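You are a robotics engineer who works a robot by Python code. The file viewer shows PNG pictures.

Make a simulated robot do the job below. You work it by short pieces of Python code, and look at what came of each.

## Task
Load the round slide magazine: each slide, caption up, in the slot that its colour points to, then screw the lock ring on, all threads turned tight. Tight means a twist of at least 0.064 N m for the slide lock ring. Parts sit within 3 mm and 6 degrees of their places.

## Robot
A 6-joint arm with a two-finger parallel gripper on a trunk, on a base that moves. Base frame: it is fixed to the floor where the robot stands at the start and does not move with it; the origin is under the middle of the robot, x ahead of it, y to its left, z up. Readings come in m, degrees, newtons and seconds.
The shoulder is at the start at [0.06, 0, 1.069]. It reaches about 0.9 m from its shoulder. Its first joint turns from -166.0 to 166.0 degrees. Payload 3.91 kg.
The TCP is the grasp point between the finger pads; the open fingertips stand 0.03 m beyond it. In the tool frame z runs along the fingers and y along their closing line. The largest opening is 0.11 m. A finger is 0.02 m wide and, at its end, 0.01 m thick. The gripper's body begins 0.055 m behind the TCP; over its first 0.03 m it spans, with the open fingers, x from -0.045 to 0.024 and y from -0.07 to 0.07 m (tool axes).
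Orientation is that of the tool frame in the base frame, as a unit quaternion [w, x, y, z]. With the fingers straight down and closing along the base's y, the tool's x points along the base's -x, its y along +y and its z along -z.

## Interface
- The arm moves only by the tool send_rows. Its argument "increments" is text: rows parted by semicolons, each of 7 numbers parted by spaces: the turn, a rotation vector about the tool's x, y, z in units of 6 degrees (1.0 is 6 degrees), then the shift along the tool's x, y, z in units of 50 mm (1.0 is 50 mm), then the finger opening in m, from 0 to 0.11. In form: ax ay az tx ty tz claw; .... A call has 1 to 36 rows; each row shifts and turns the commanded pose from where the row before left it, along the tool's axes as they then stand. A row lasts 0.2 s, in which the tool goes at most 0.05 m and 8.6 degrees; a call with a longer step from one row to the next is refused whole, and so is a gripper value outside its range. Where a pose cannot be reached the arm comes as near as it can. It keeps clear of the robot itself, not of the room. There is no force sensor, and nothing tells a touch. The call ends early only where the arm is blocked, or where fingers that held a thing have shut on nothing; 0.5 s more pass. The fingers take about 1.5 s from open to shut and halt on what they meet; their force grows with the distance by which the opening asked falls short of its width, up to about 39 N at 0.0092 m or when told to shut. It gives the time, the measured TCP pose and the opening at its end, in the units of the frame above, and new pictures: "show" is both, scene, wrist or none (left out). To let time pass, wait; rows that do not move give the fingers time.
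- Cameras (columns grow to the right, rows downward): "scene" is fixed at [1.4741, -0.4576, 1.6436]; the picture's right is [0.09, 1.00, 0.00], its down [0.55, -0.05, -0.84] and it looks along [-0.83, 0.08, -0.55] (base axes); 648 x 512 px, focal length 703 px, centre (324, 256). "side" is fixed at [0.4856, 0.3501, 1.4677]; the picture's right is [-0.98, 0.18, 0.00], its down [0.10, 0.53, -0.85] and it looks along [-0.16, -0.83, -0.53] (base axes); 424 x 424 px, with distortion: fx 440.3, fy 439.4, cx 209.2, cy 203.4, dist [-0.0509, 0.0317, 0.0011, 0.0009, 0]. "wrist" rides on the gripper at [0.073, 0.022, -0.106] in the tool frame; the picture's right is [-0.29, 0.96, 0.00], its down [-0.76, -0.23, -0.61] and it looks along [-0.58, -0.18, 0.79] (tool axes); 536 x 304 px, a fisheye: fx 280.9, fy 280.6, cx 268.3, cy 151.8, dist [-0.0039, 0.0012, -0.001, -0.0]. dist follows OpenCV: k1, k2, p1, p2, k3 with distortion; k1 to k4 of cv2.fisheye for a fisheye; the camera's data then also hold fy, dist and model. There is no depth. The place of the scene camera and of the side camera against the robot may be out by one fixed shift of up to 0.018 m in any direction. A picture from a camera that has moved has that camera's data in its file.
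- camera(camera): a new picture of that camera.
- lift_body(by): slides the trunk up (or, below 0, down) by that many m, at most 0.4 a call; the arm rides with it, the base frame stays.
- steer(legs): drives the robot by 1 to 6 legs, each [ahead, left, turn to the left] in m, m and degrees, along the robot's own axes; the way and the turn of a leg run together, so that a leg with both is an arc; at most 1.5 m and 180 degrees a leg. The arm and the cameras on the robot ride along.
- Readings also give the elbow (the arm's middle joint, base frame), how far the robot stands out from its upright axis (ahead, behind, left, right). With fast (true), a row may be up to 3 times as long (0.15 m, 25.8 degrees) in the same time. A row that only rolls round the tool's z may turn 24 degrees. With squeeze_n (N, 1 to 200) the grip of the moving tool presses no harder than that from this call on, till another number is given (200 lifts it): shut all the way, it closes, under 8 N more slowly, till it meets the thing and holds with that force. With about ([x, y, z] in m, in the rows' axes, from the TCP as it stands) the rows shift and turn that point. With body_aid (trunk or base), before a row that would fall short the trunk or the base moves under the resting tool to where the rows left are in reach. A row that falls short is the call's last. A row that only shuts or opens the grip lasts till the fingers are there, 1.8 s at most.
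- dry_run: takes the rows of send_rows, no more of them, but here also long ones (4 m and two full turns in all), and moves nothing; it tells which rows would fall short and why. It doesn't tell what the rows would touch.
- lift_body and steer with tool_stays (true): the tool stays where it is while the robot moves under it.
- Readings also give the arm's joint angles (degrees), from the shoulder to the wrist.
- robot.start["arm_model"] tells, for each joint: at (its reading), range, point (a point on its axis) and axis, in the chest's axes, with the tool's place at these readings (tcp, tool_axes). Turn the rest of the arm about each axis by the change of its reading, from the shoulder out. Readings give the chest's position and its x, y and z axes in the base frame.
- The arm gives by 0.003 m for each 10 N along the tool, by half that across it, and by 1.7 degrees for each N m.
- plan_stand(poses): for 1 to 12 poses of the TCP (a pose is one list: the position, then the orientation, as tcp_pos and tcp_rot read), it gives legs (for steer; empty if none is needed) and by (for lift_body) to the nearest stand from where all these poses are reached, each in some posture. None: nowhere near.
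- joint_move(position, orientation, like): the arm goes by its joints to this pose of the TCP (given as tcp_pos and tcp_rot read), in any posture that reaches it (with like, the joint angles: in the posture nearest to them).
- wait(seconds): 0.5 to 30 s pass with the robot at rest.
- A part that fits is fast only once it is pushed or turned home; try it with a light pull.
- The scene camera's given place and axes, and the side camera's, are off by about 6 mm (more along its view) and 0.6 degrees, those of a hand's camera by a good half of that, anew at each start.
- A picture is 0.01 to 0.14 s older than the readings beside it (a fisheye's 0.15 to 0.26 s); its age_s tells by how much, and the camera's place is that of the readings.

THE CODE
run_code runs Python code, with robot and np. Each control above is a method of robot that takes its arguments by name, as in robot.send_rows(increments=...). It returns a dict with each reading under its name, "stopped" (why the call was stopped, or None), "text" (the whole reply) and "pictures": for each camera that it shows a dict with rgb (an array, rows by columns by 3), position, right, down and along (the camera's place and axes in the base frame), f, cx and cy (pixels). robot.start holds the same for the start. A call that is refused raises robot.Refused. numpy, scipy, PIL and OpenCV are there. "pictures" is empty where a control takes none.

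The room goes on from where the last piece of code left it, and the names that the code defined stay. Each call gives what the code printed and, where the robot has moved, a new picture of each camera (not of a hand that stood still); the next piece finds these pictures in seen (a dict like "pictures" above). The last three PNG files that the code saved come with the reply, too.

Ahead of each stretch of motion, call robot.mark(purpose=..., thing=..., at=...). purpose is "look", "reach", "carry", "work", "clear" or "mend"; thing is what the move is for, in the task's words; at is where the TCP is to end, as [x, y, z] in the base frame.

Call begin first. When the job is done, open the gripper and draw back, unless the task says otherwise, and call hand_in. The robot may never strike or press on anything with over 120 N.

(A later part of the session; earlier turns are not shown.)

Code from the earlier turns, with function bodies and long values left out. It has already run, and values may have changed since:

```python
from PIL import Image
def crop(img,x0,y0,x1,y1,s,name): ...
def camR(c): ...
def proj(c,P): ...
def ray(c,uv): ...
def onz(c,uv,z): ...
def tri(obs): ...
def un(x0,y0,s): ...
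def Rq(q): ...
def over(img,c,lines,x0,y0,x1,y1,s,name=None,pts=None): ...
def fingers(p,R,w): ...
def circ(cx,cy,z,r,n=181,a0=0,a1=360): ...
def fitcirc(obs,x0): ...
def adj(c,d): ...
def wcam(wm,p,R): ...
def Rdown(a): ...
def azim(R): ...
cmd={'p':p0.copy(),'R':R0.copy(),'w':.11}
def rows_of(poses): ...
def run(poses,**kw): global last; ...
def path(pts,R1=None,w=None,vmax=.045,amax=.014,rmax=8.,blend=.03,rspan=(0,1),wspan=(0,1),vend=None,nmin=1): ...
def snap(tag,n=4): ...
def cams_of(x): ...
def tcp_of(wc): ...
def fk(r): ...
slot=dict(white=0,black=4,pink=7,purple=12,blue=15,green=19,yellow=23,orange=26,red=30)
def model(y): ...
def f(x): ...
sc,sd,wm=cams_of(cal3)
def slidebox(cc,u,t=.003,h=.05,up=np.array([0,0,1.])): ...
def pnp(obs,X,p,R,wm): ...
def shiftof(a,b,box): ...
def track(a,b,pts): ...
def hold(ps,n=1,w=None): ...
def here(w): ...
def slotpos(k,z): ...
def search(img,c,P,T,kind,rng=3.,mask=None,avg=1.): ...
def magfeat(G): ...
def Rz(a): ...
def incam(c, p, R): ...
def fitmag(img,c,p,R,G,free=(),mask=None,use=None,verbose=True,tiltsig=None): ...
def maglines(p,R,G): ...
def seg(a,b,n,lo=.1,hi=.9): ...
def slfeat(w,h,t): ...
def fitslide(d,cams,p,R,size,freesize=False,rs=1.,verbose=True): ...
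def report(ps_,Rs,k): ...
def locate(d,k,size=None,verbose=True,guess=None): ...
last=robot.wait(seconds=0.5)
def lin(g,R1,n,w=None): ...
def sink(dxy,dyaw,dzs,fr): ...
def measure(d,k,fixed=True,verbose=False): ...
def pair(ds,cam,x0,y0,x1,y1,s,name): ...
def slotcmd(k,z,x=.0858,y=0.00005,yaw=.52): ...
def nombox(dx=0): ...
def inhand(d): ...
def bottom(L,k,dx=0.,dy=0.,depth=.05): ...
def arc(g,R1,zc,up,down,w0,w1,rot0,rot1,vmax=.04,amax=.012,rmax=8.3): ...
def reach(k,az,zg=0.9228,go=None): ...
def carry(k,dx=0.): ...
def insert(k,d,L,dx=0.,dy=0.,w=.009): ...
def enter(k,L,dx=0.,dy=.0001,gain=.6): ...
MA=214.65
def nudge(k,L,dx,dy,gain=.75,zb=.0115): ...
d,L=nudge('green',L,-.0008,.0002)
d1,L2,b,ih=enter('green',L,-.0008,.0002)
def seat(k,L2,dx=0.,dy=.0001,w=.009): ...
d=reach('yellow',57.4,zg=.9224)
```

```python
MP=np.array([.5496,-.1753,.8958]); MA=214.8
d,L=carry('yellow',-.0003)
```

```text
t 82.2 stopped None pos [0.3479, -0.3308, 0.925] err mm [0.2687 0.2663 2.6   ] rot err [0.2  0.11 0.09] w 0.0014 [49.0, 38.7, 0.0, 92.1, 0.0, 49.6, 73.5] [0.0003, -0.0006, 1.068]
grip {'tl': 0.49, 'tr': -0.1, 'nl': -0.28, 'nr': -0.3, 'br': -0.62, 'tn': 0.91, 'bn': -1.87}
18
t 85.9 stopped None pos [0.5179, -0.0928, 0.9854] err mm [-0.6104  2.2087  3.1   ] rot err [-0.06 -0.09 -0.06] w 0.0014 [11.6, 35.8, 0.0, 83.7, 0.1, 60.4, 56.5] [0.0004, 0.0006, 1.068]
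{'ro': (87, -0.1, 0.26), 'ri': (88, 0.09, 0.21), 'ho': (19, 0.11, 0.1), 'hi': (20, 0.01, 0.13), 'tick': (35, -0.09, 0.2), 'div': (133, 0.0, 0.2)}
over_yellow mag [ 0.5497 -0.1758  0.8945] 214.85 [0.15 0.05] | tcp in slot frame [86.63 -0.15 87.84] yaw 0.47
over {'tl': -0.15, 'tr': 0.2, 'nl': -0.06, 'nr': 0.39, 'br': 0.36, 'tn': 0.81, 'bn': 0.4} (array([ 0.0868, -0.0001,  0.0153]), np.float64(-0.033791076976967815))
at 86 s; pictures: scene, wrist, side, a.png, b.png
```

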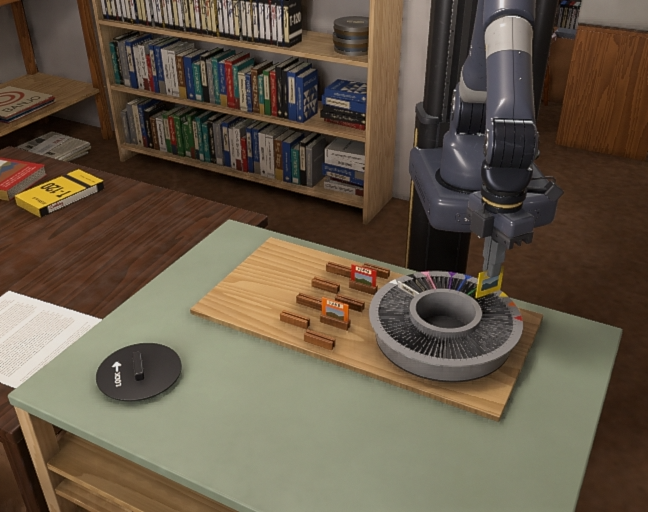

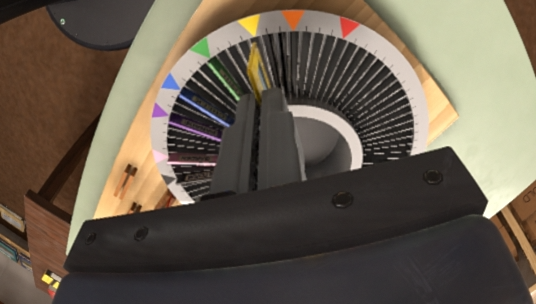

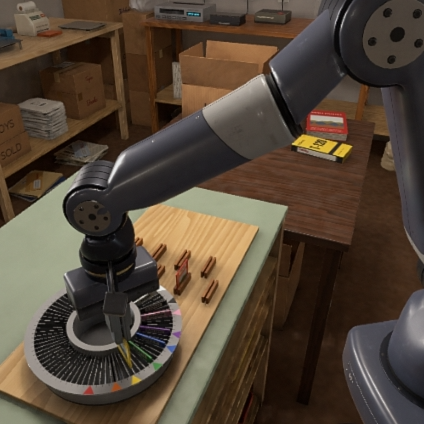

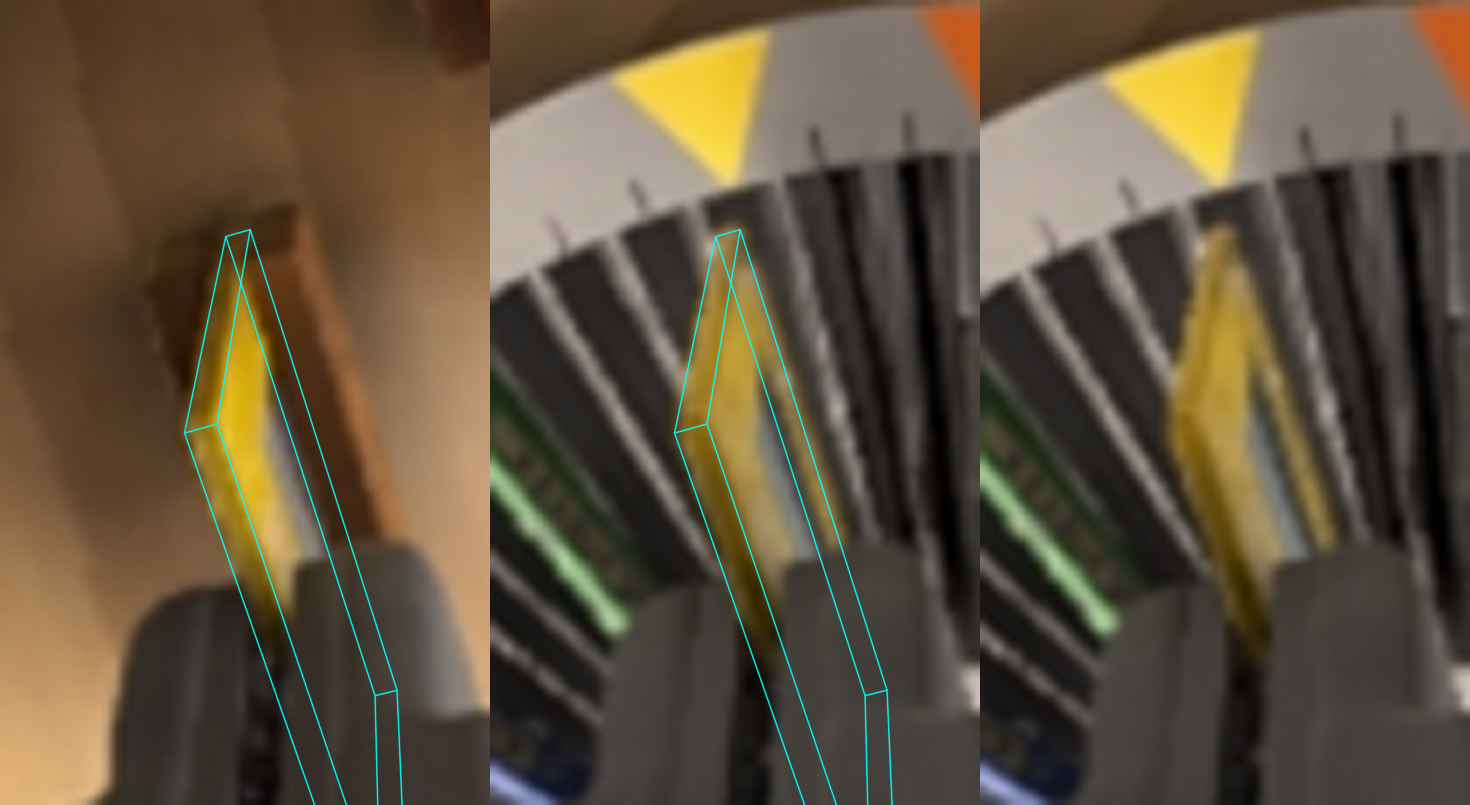

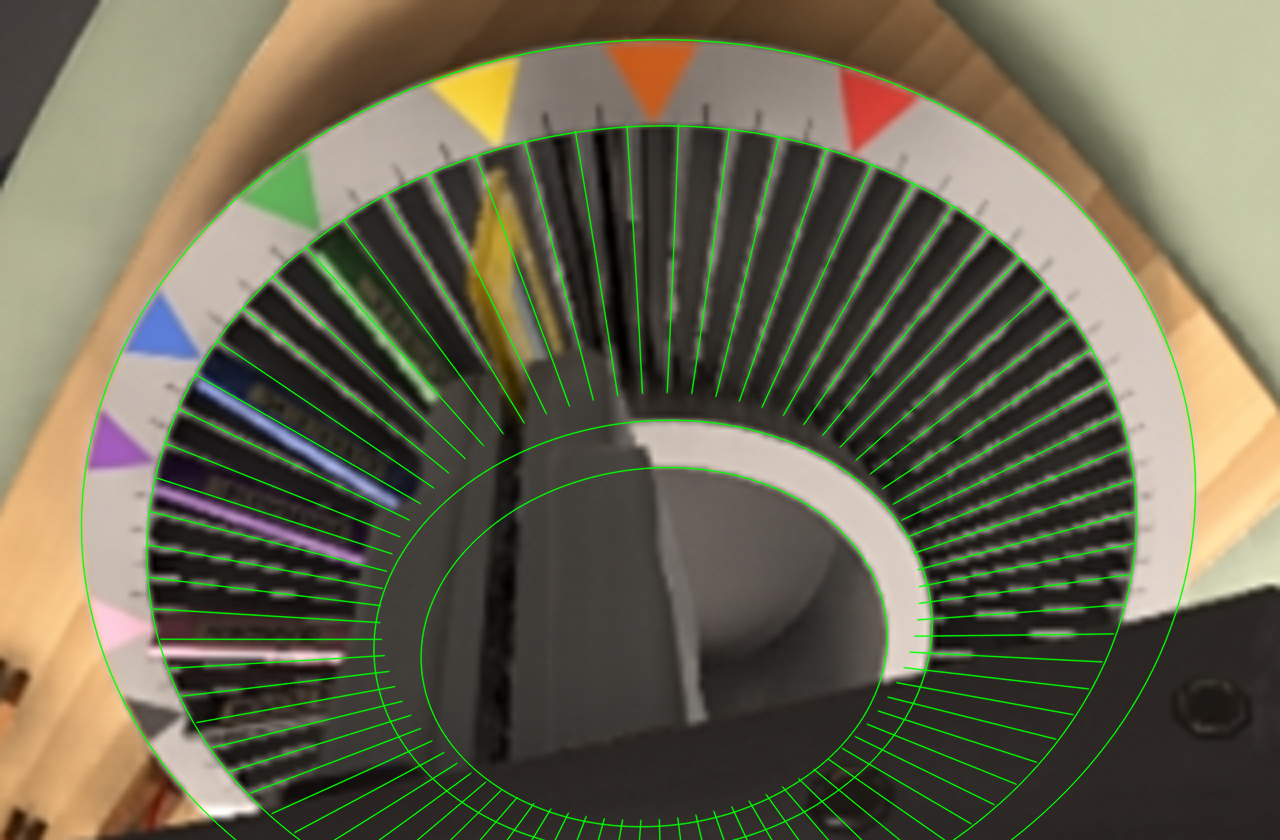

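```python
d1,L2,b,ih=enter('yellow',L,.0001,.0001,gain=.85)
pair((d,d1),'wrist',215,10,300,135,8,'a.png'); pair((d,d1),'scene',450,245,530,325,8,'b.png')
```

```text
bottom [86.8735 -0.1498 15.3385] -0.03
t 87.2 stopped None pos [0.5174, -0.0947, 0.9614] err mm [-1.246   1.0071  1.4385] rot err [-0.06 -0.09 -0.09] w 0.0014 [11.8, 38.0, 0.0, 84.8, 0.1, 57.1, 56.4] [0.0004, 0.0006, 1.068]
in_yellow mag [ 0.5494 -0.1746  0.8951] 214.9 [0.15 0.02] | tcp in slot frame [84.78  0.04 64.76] yaw 0.45
bottom [84.9758  0.0565 -7.7388] -0.05 {'tl': -0.39, 'tr': 0.17, 'nl': -0.03, 'nr': 0.29, 'br': 0.36, 'tn': 0.25, 'bn': 0.2}
at 87 s; pictures: scene, wrist, side, a.png, b.png
```

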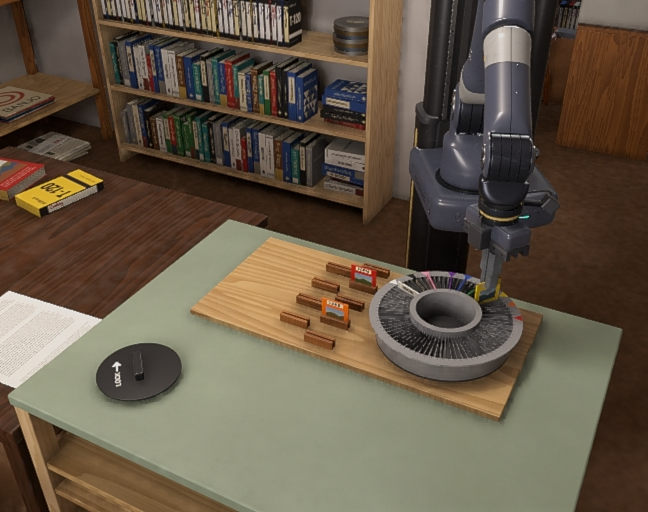

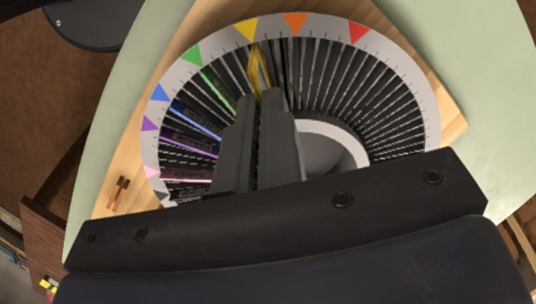

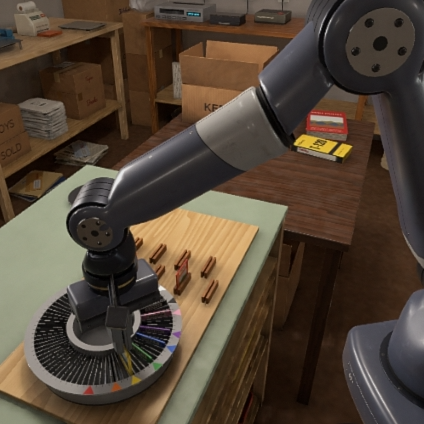

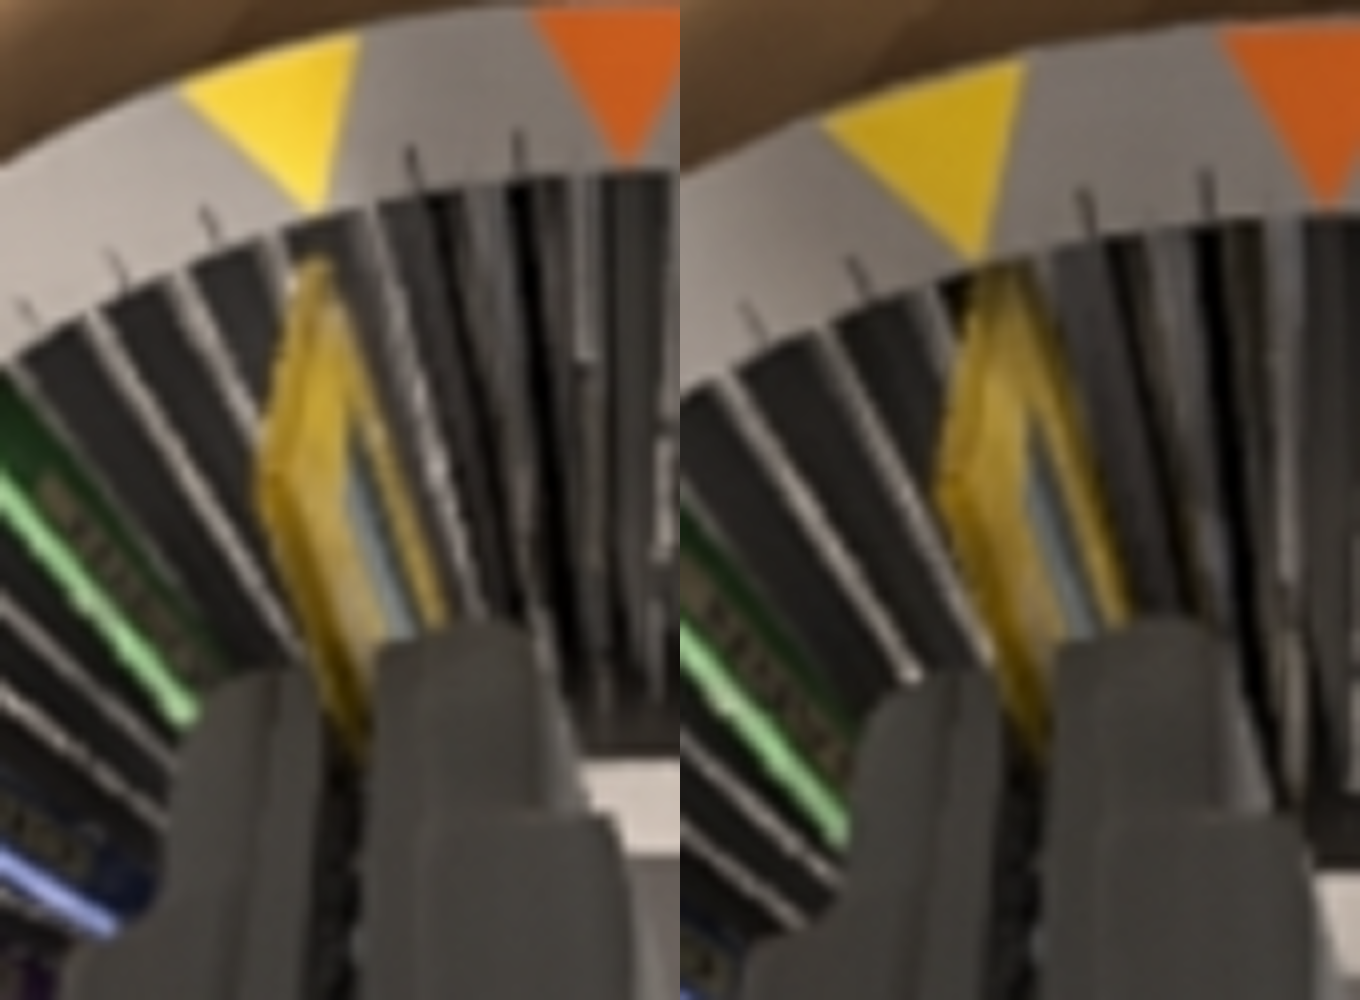

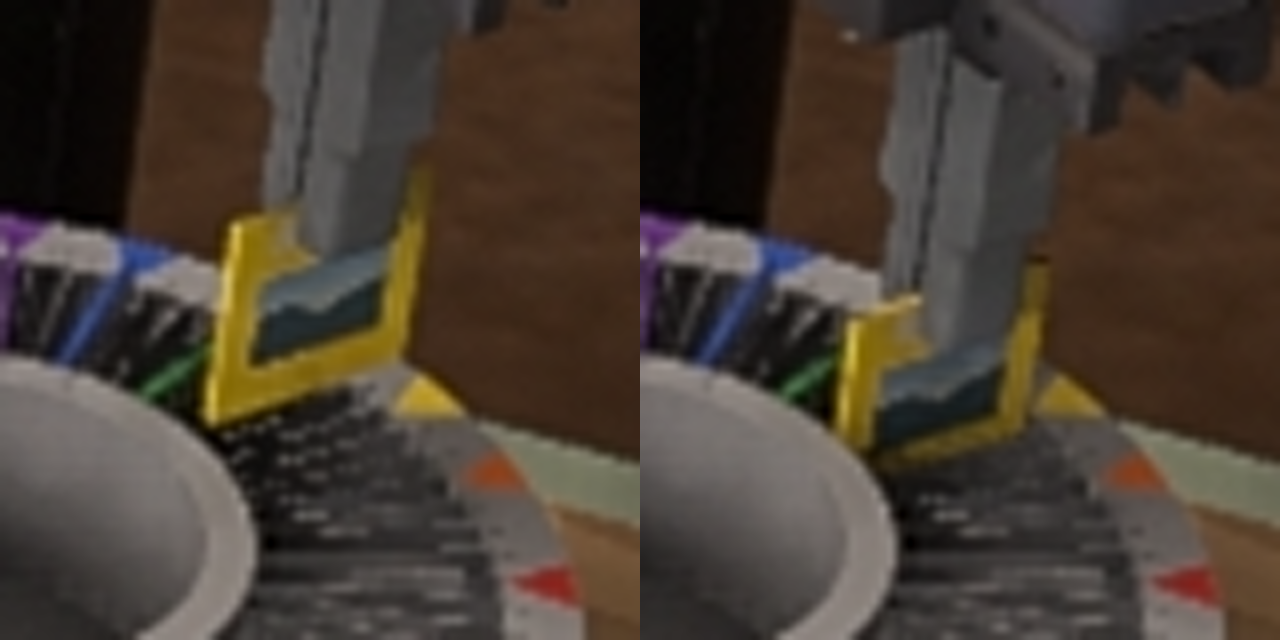

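```python
L2[2][2]-=.0006
seat('yellow',L2,.0006,.0001)
GO=np.array([.0004,-.0005])
d=reach('orange',57.4,zg=.9222); crop(d['side'],90,295,190,395,9,'b.png')
```

```text
t 88.3 stopped None pos [0.5198, -0.0936, 0.9294] err mm [1.211  1.7459 1.4002] rot err [ 0.09 -0.06 -0.09] w 0.0014 [11.7, 41.3, 0.0, 86.0, 0.1, 52.7, 56.4] [0.0005, 0.0006, 1.068]
short by -0.3870913364953932
t 88.9 stopped None pos [0.5198, -0.0936, 0.9298] err mm [1.211  1.7459 1.8002] rot err [ 0.    0.   -0.09] w 0.0088 [11.7, 41.3, 0.0, 85.9, 0.1, 52.8, 56.5] [0.0004, 0.0006, 1.068]
rel_yellow mag [ 0.549  -0.1745  0.896 ] 214.92 [0.05 0.1 ] | tcp in slot frame [84.7  -0.56 32.1 ] yaw 0.43
14
t 92.0 stopped None pos [0.505, -0.3551, 0.9235] err mm [1.3305 0.3549 1.3   ] rot err [-0.21  0.15  0.24] w 0.0177 [38.6, 54.6, 0.0, 61.5, -0.3, 63.9, 83.9] [0.0016, -0.0011, 1.0679]
slide in tool [-0.3463 -0.709  25.771 ] [ 0.5835  0.0531 -0.2702]
at 92 s; pictures: scene, wrist, side, c.png, a.png, b.png
```

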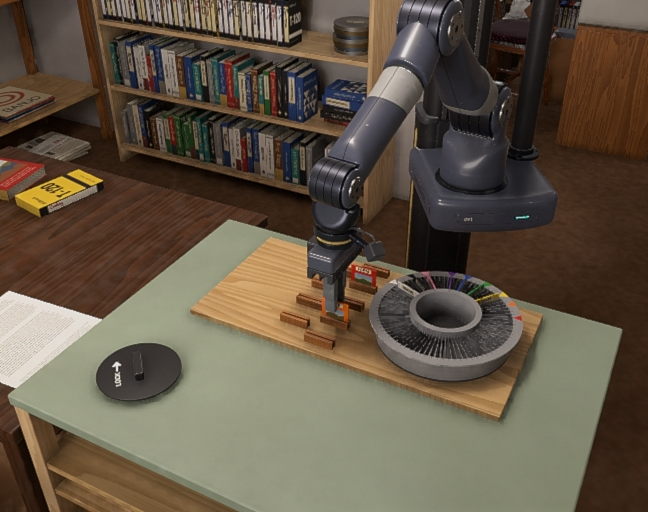

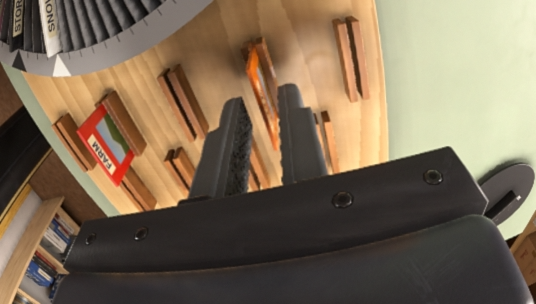

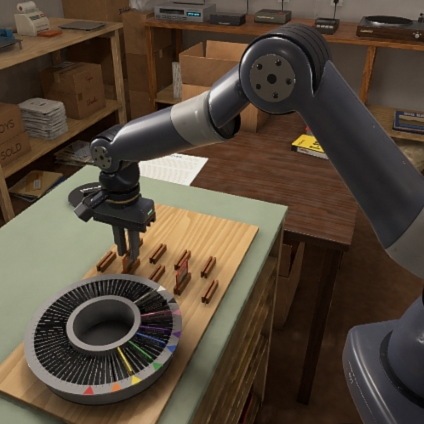

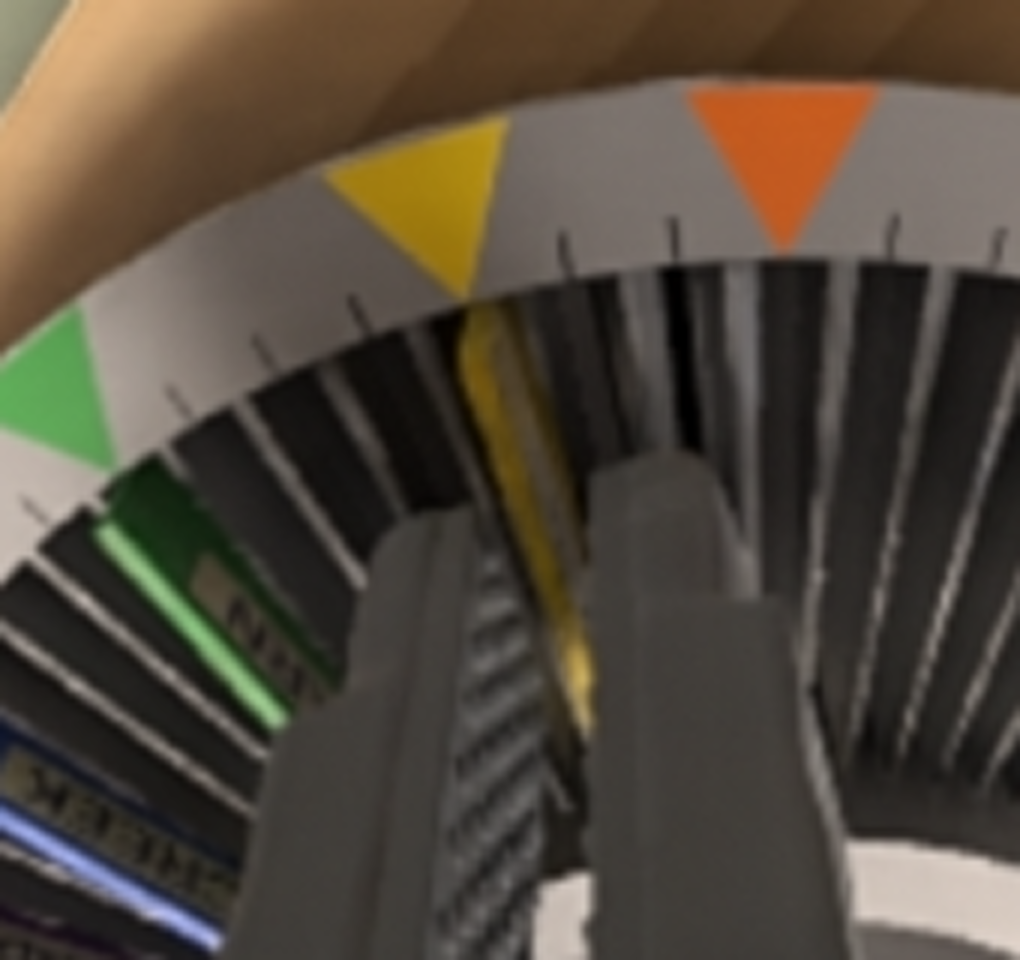

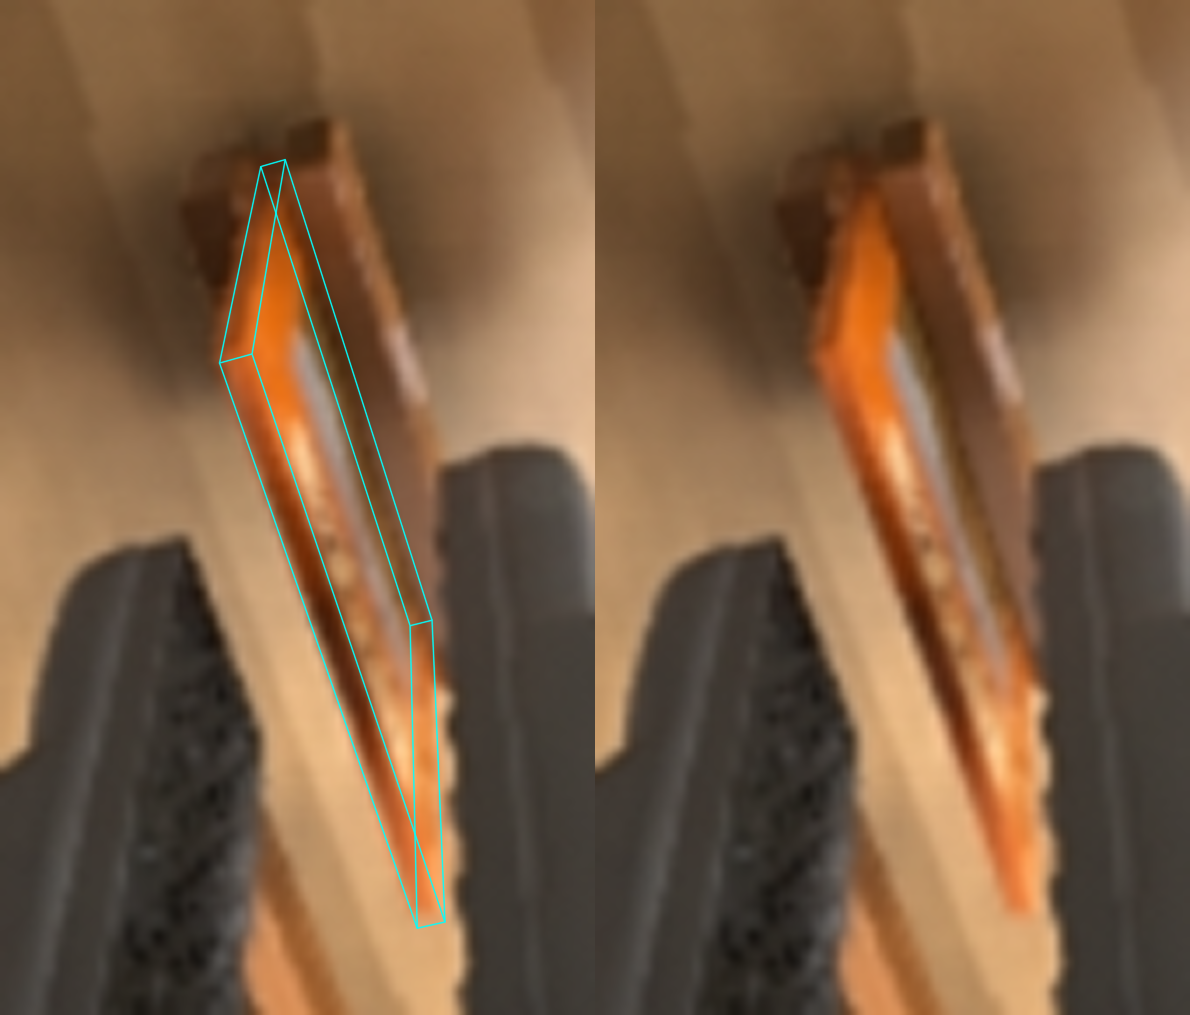

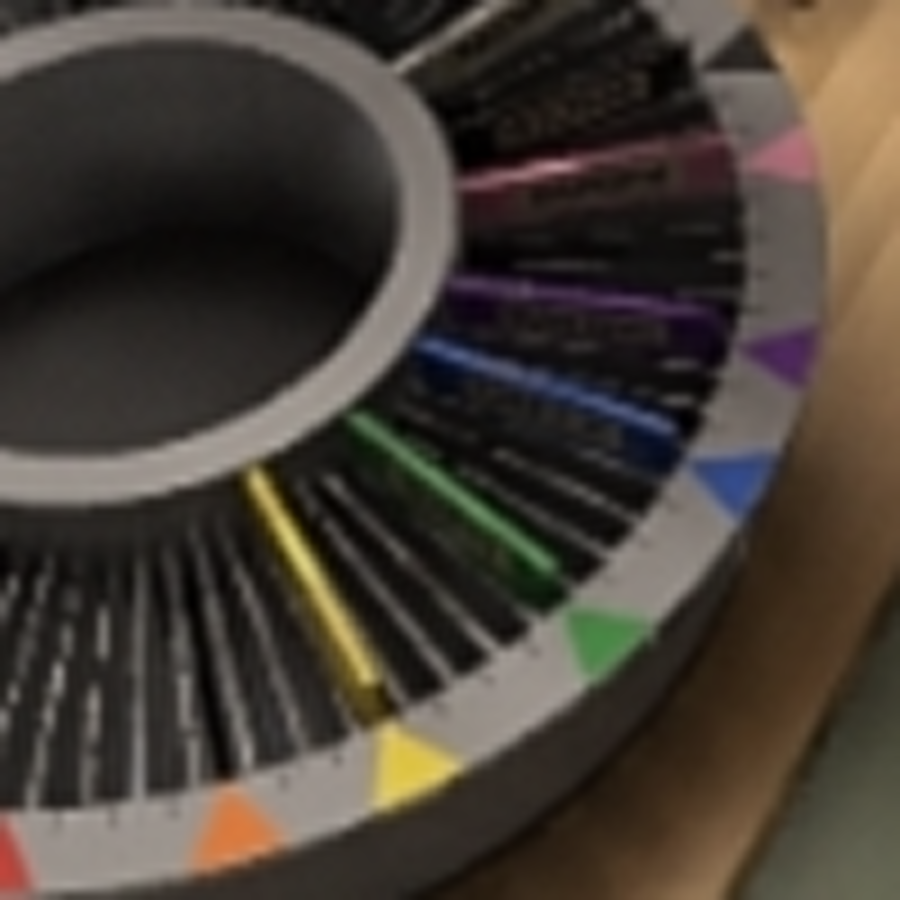

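```python
MP=np.array([.5494,-.1750,.8952]); MA=214.88
d,L=carry('orange',.0006)
```

```text
t 93.5 stopped None pos [0.5036, -0.3546, 0.9243] err mm [-0.0695  0.8549  2.1   ] rot err [-0.16  0.05  0.24] w 0.0015 [38.7, 54.5, 0.0, 61.6, -0.1, 63.9, 83.8] [0.0015, -0.001, 1.0679]
grip {'tl': 0.54, 'tr': 0.0, 'nl': -0.19, 'nr': -0.38, 'br': -0.46, 'tn': 0.71, 'bn': -1.43}
17
t 97.0 stopped None pos [0.5376, -0.0895, 0.9833] err mm [-0.3173  1.0771  1.6   ] rot err [-0.01  0.16 -0.12] w 0.0015 [10.7, 38.4, 0.0, 79.6, 0.0, 62.0, 71.0] [0.0005, 0.0008, 1.0681]
{'ro': (84, -0.01, 0.26), 'ri': (88, 0.05, 0.24), 'ho': (20, 0.1, 0.16), 'hi': (20, 0.1, 0.14), 'tick': (36, -0.01, 0.2), 'div': (131, -0.0, 0.24)}
over_orange mag [ 0.5497 -0.1743  0.8955] 214.93 [-0.02 -0.08] | tcp in slot frame [84.7   0.11 86.09] yaw 0.47
over {'tl': 0.15, 'tr': 0.22, 'nl': -0.06, 'nr': 0.25, 'br': 0.39, 'tn': 0.38, 'bn': 0.7} (array([0.0847, 0.0005, 0.0136]), np.float64(-0.02763837073234754))
at 97 s; pictures: scene, wrist, side, a.png, b.png
```

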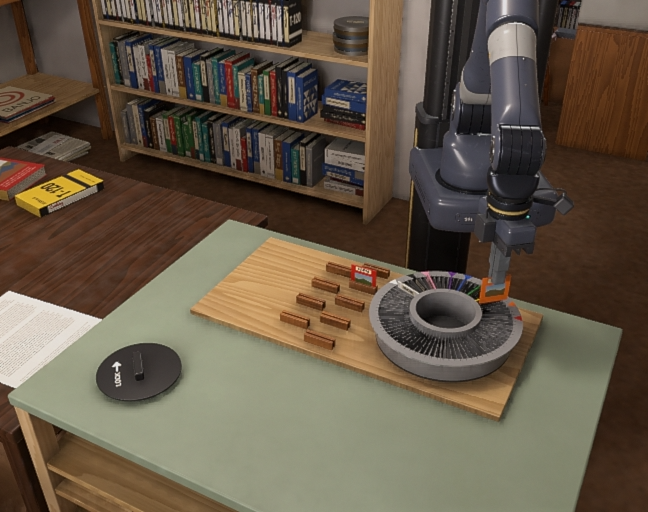

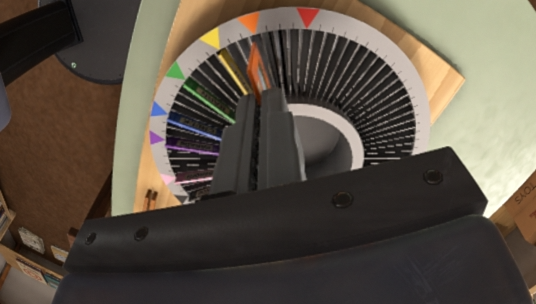

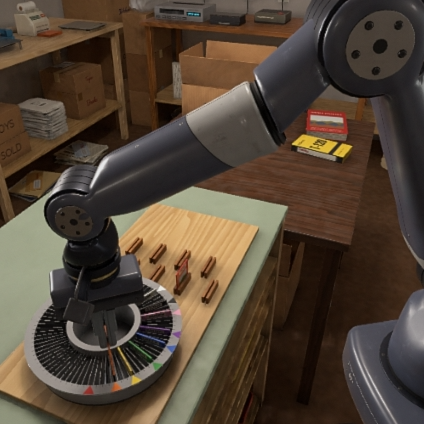

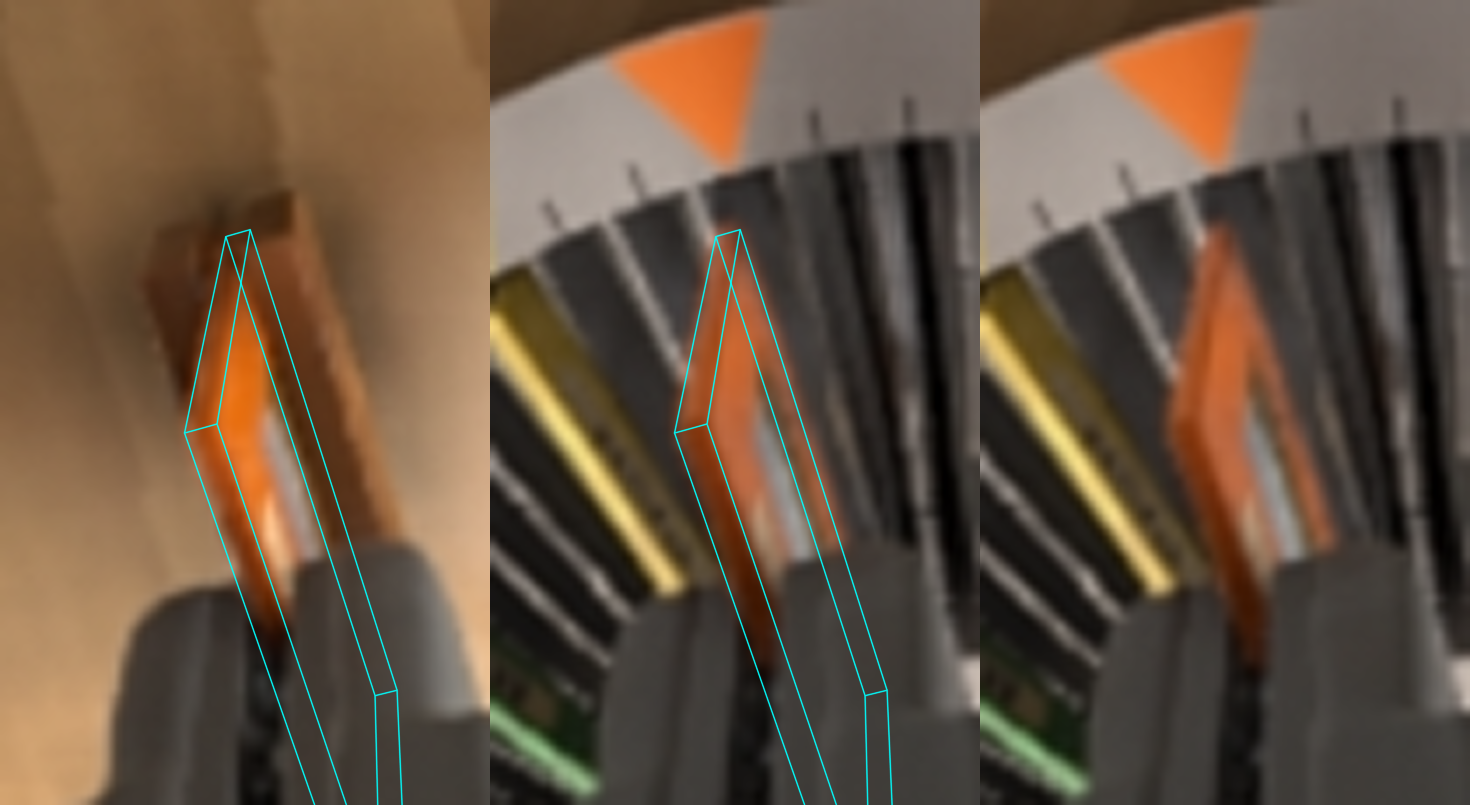

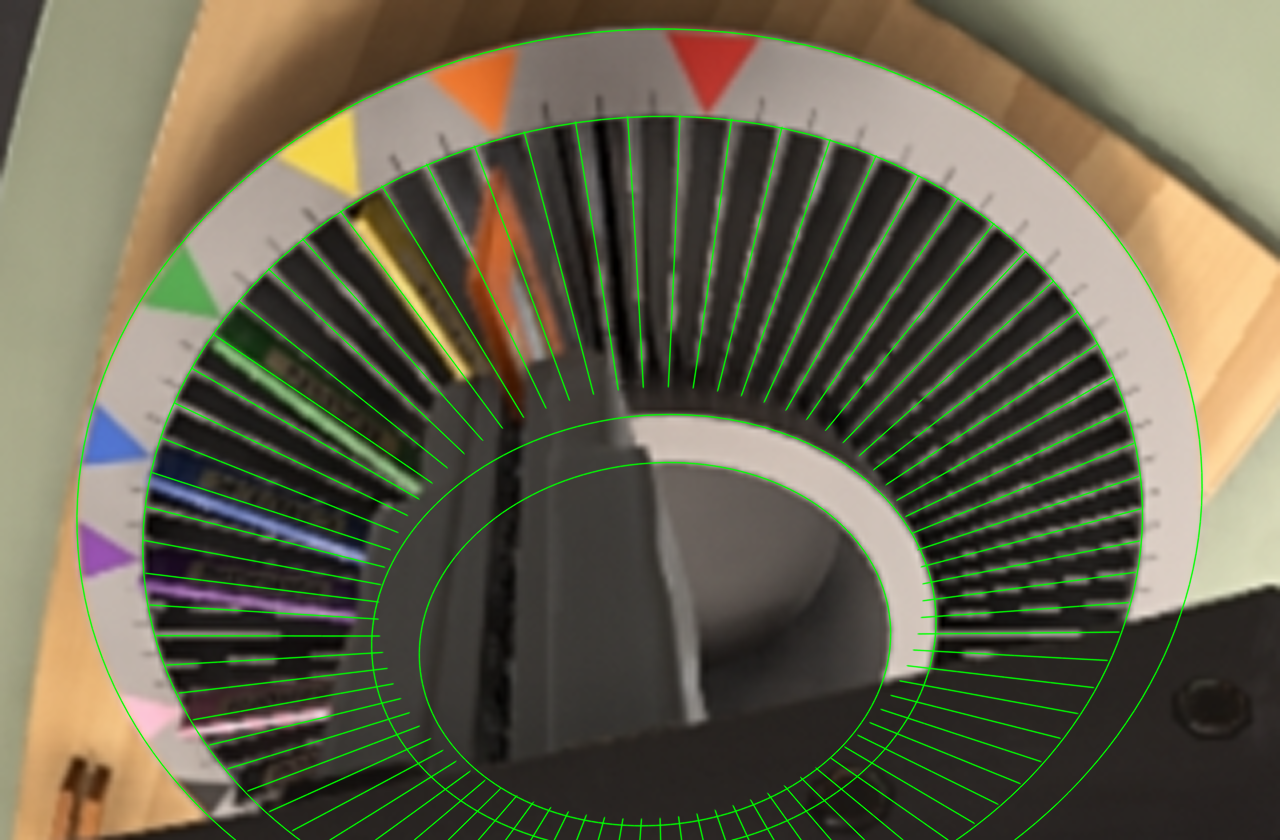

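```python
d1,L2,b,ih=enter('orange',L,.0004,.0001,gain=.8)
pair((d,d1),'wrist',215,10,300,135,8,'a.png'); pair((d,d1),'scene',455,250,535,330,8,'b.png')
```

```text
bottom [85.1464  0.3539 13.5911] -0.03
t 98.3 stopped None pos [0.5366, -0.0882, 0.9623] err mm [-1.4987  1.6223  1.1911] rot err [ 0.    0.   -0.15] w 0.0015 [10.5, 40.1, 0.0, 80.9, 0.0, 58.9, 71.2] [0.0006, 0.0008, 1.0681]
in_orange mag [ 0.5504 -0.1753  0.896 ] 214.95 [0.02 0.02] | tcp in slot frame [86.34  0.4  65.18] yaw 0.47
bottom [86.916   0.5667 -7.324 ] -0.03 {'tl': -0.22, 'tr': 0.0, 'nl': 0.0, 'nr': 0.12, 'br': 0.81, 'tn': 0.45, 'bn': -1.47}
at 98 s; pictures: scene, wrist, side, a.png, b.png
```

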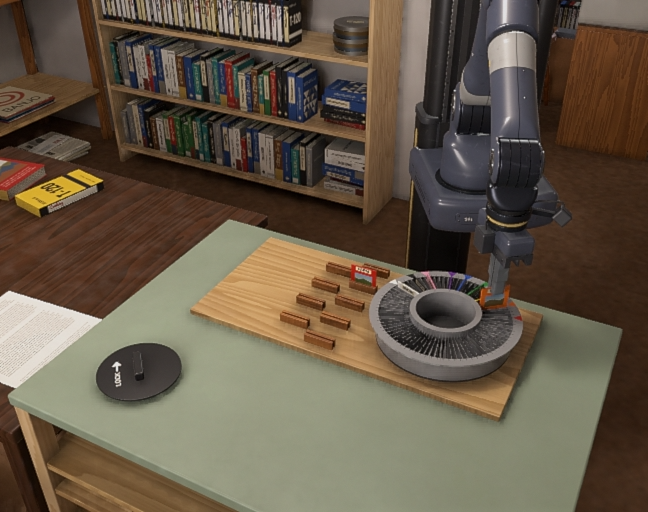

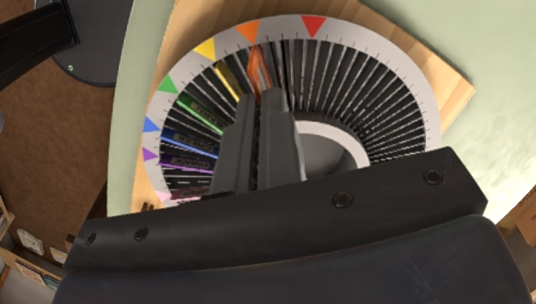

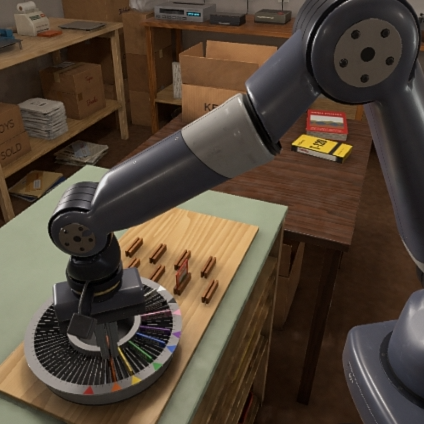

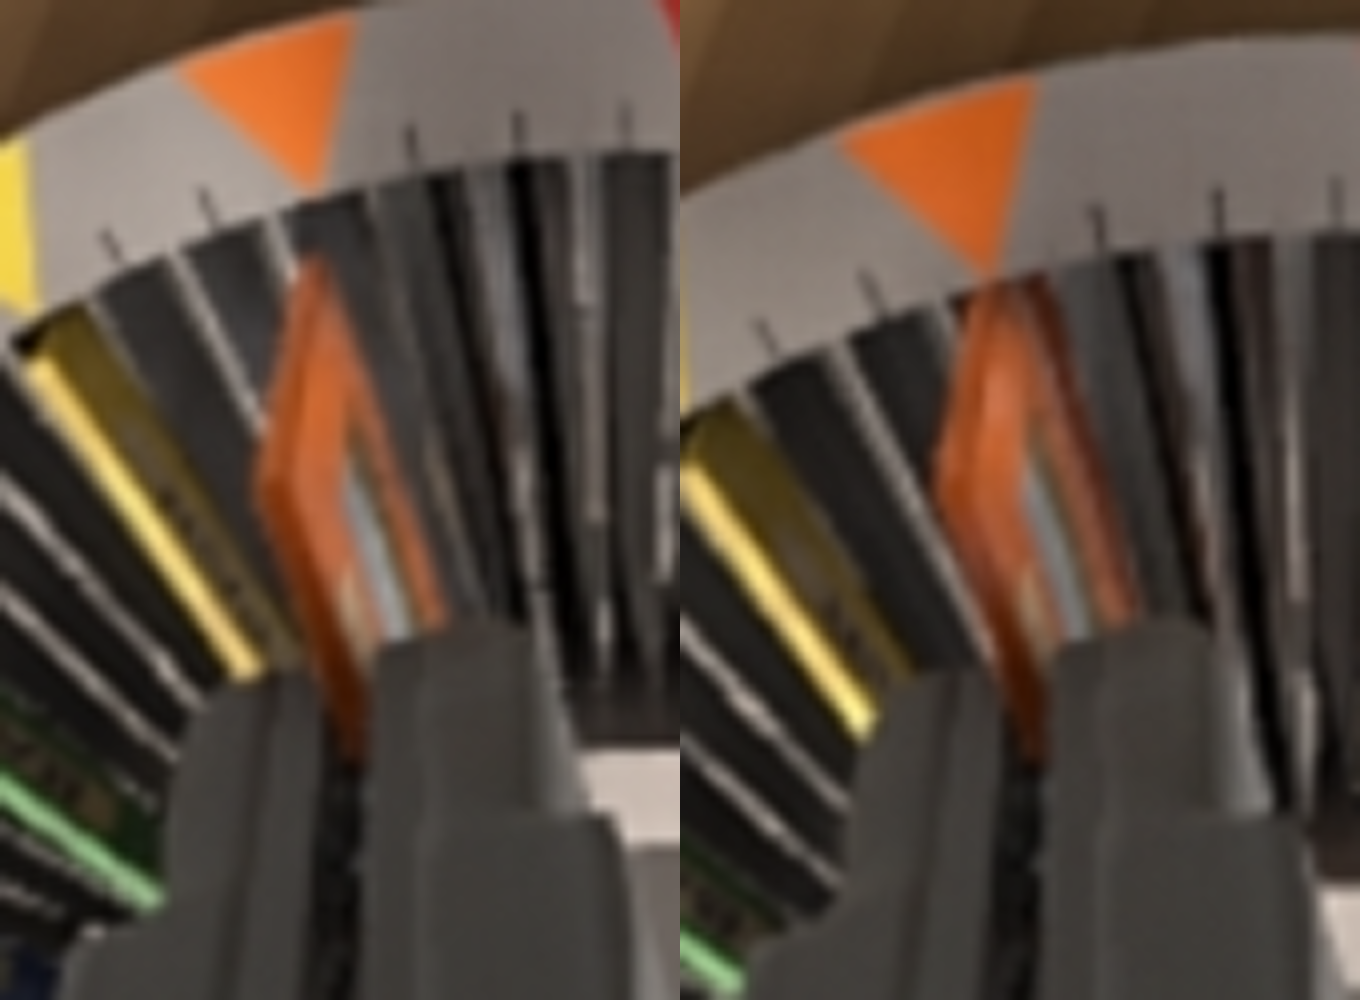

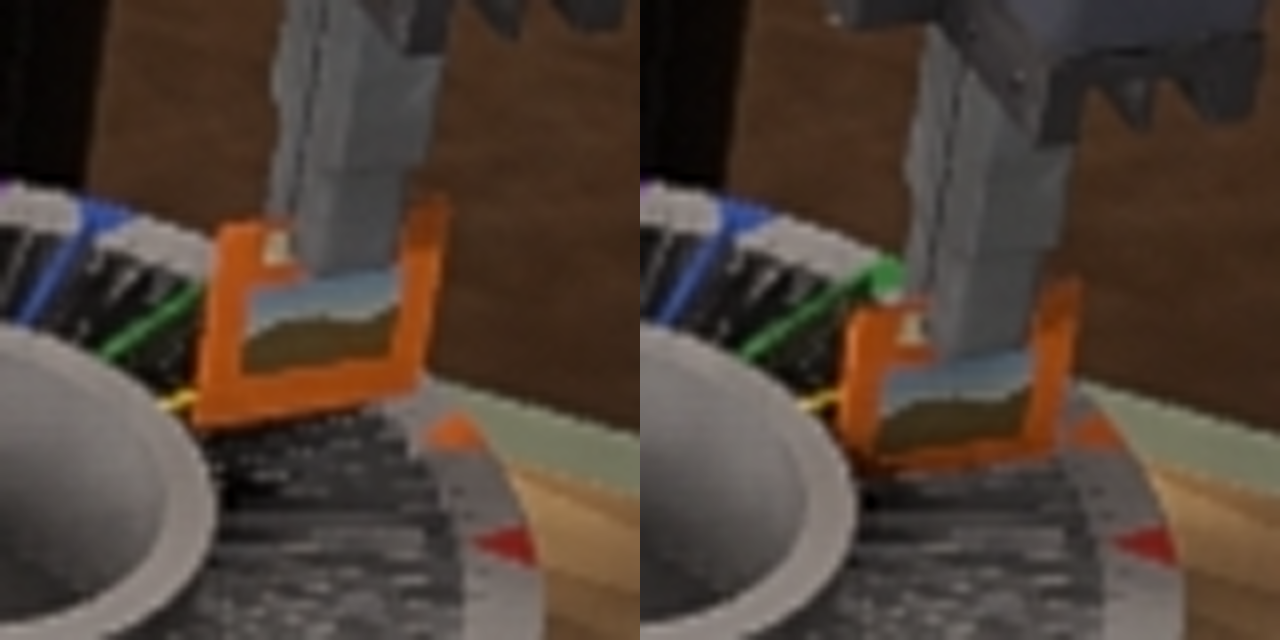

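```python
seat('orange',L2,.0002,.0001)
GO=np.array([.0005,-.0004])
d=reach('red',57.4,zg=.9220); crop(d['side'],80,305,180,405,9,'b.png')
```

```text
t 99.5 stopped None pos [0.5378, -0.0898, 0.9285] err mm [-0.765   0.4585  0.3669] rot err [-0.01  0.16 -0.15] w 0.0015 [10.7, 43.4, 0.0, 82.0, 0.0, 54.6, 71.1] [0.0006, 0.0008, 1.0681]
short by -0.07603352405494146
t 100.0 stopped None pos [0.5375, -0.0894, 0.9288] err mm [-1.065   0.8585  0.6669] rot err [-0.1   0.24 -0.15] w 0.0086 [10.6, 43.4, 0.0, 82.0, 0.0, 54.7, 71.1] [0.0006, 0.0008, 1.0681]
rel_orange mag [ 0.5511 -0.1745  0.8957] 215.02 [-0.12 -0.02] | tcp in slot frame [85.21  0.57 32.41] yaw 0.4
14
t 103.0 stopped None pos [0.4058, -0.2917, 0.9218] err mm [-0.7019  1.3096 -0.2   ] rot err [ 0.1   0.06 -0.17] w 0.0179 [40.2, 40.2, 0.0, 89.4, 0.1, 50.5, 82.5] [0.0002, 0.0003, 1.0681]
slide in tool [-1.0868 -0.4068 23.7501] [0.2559 0.5431 0.1386]
at 103 s; pictures: scene, wrist, side, c.png, a.png, b.png
```

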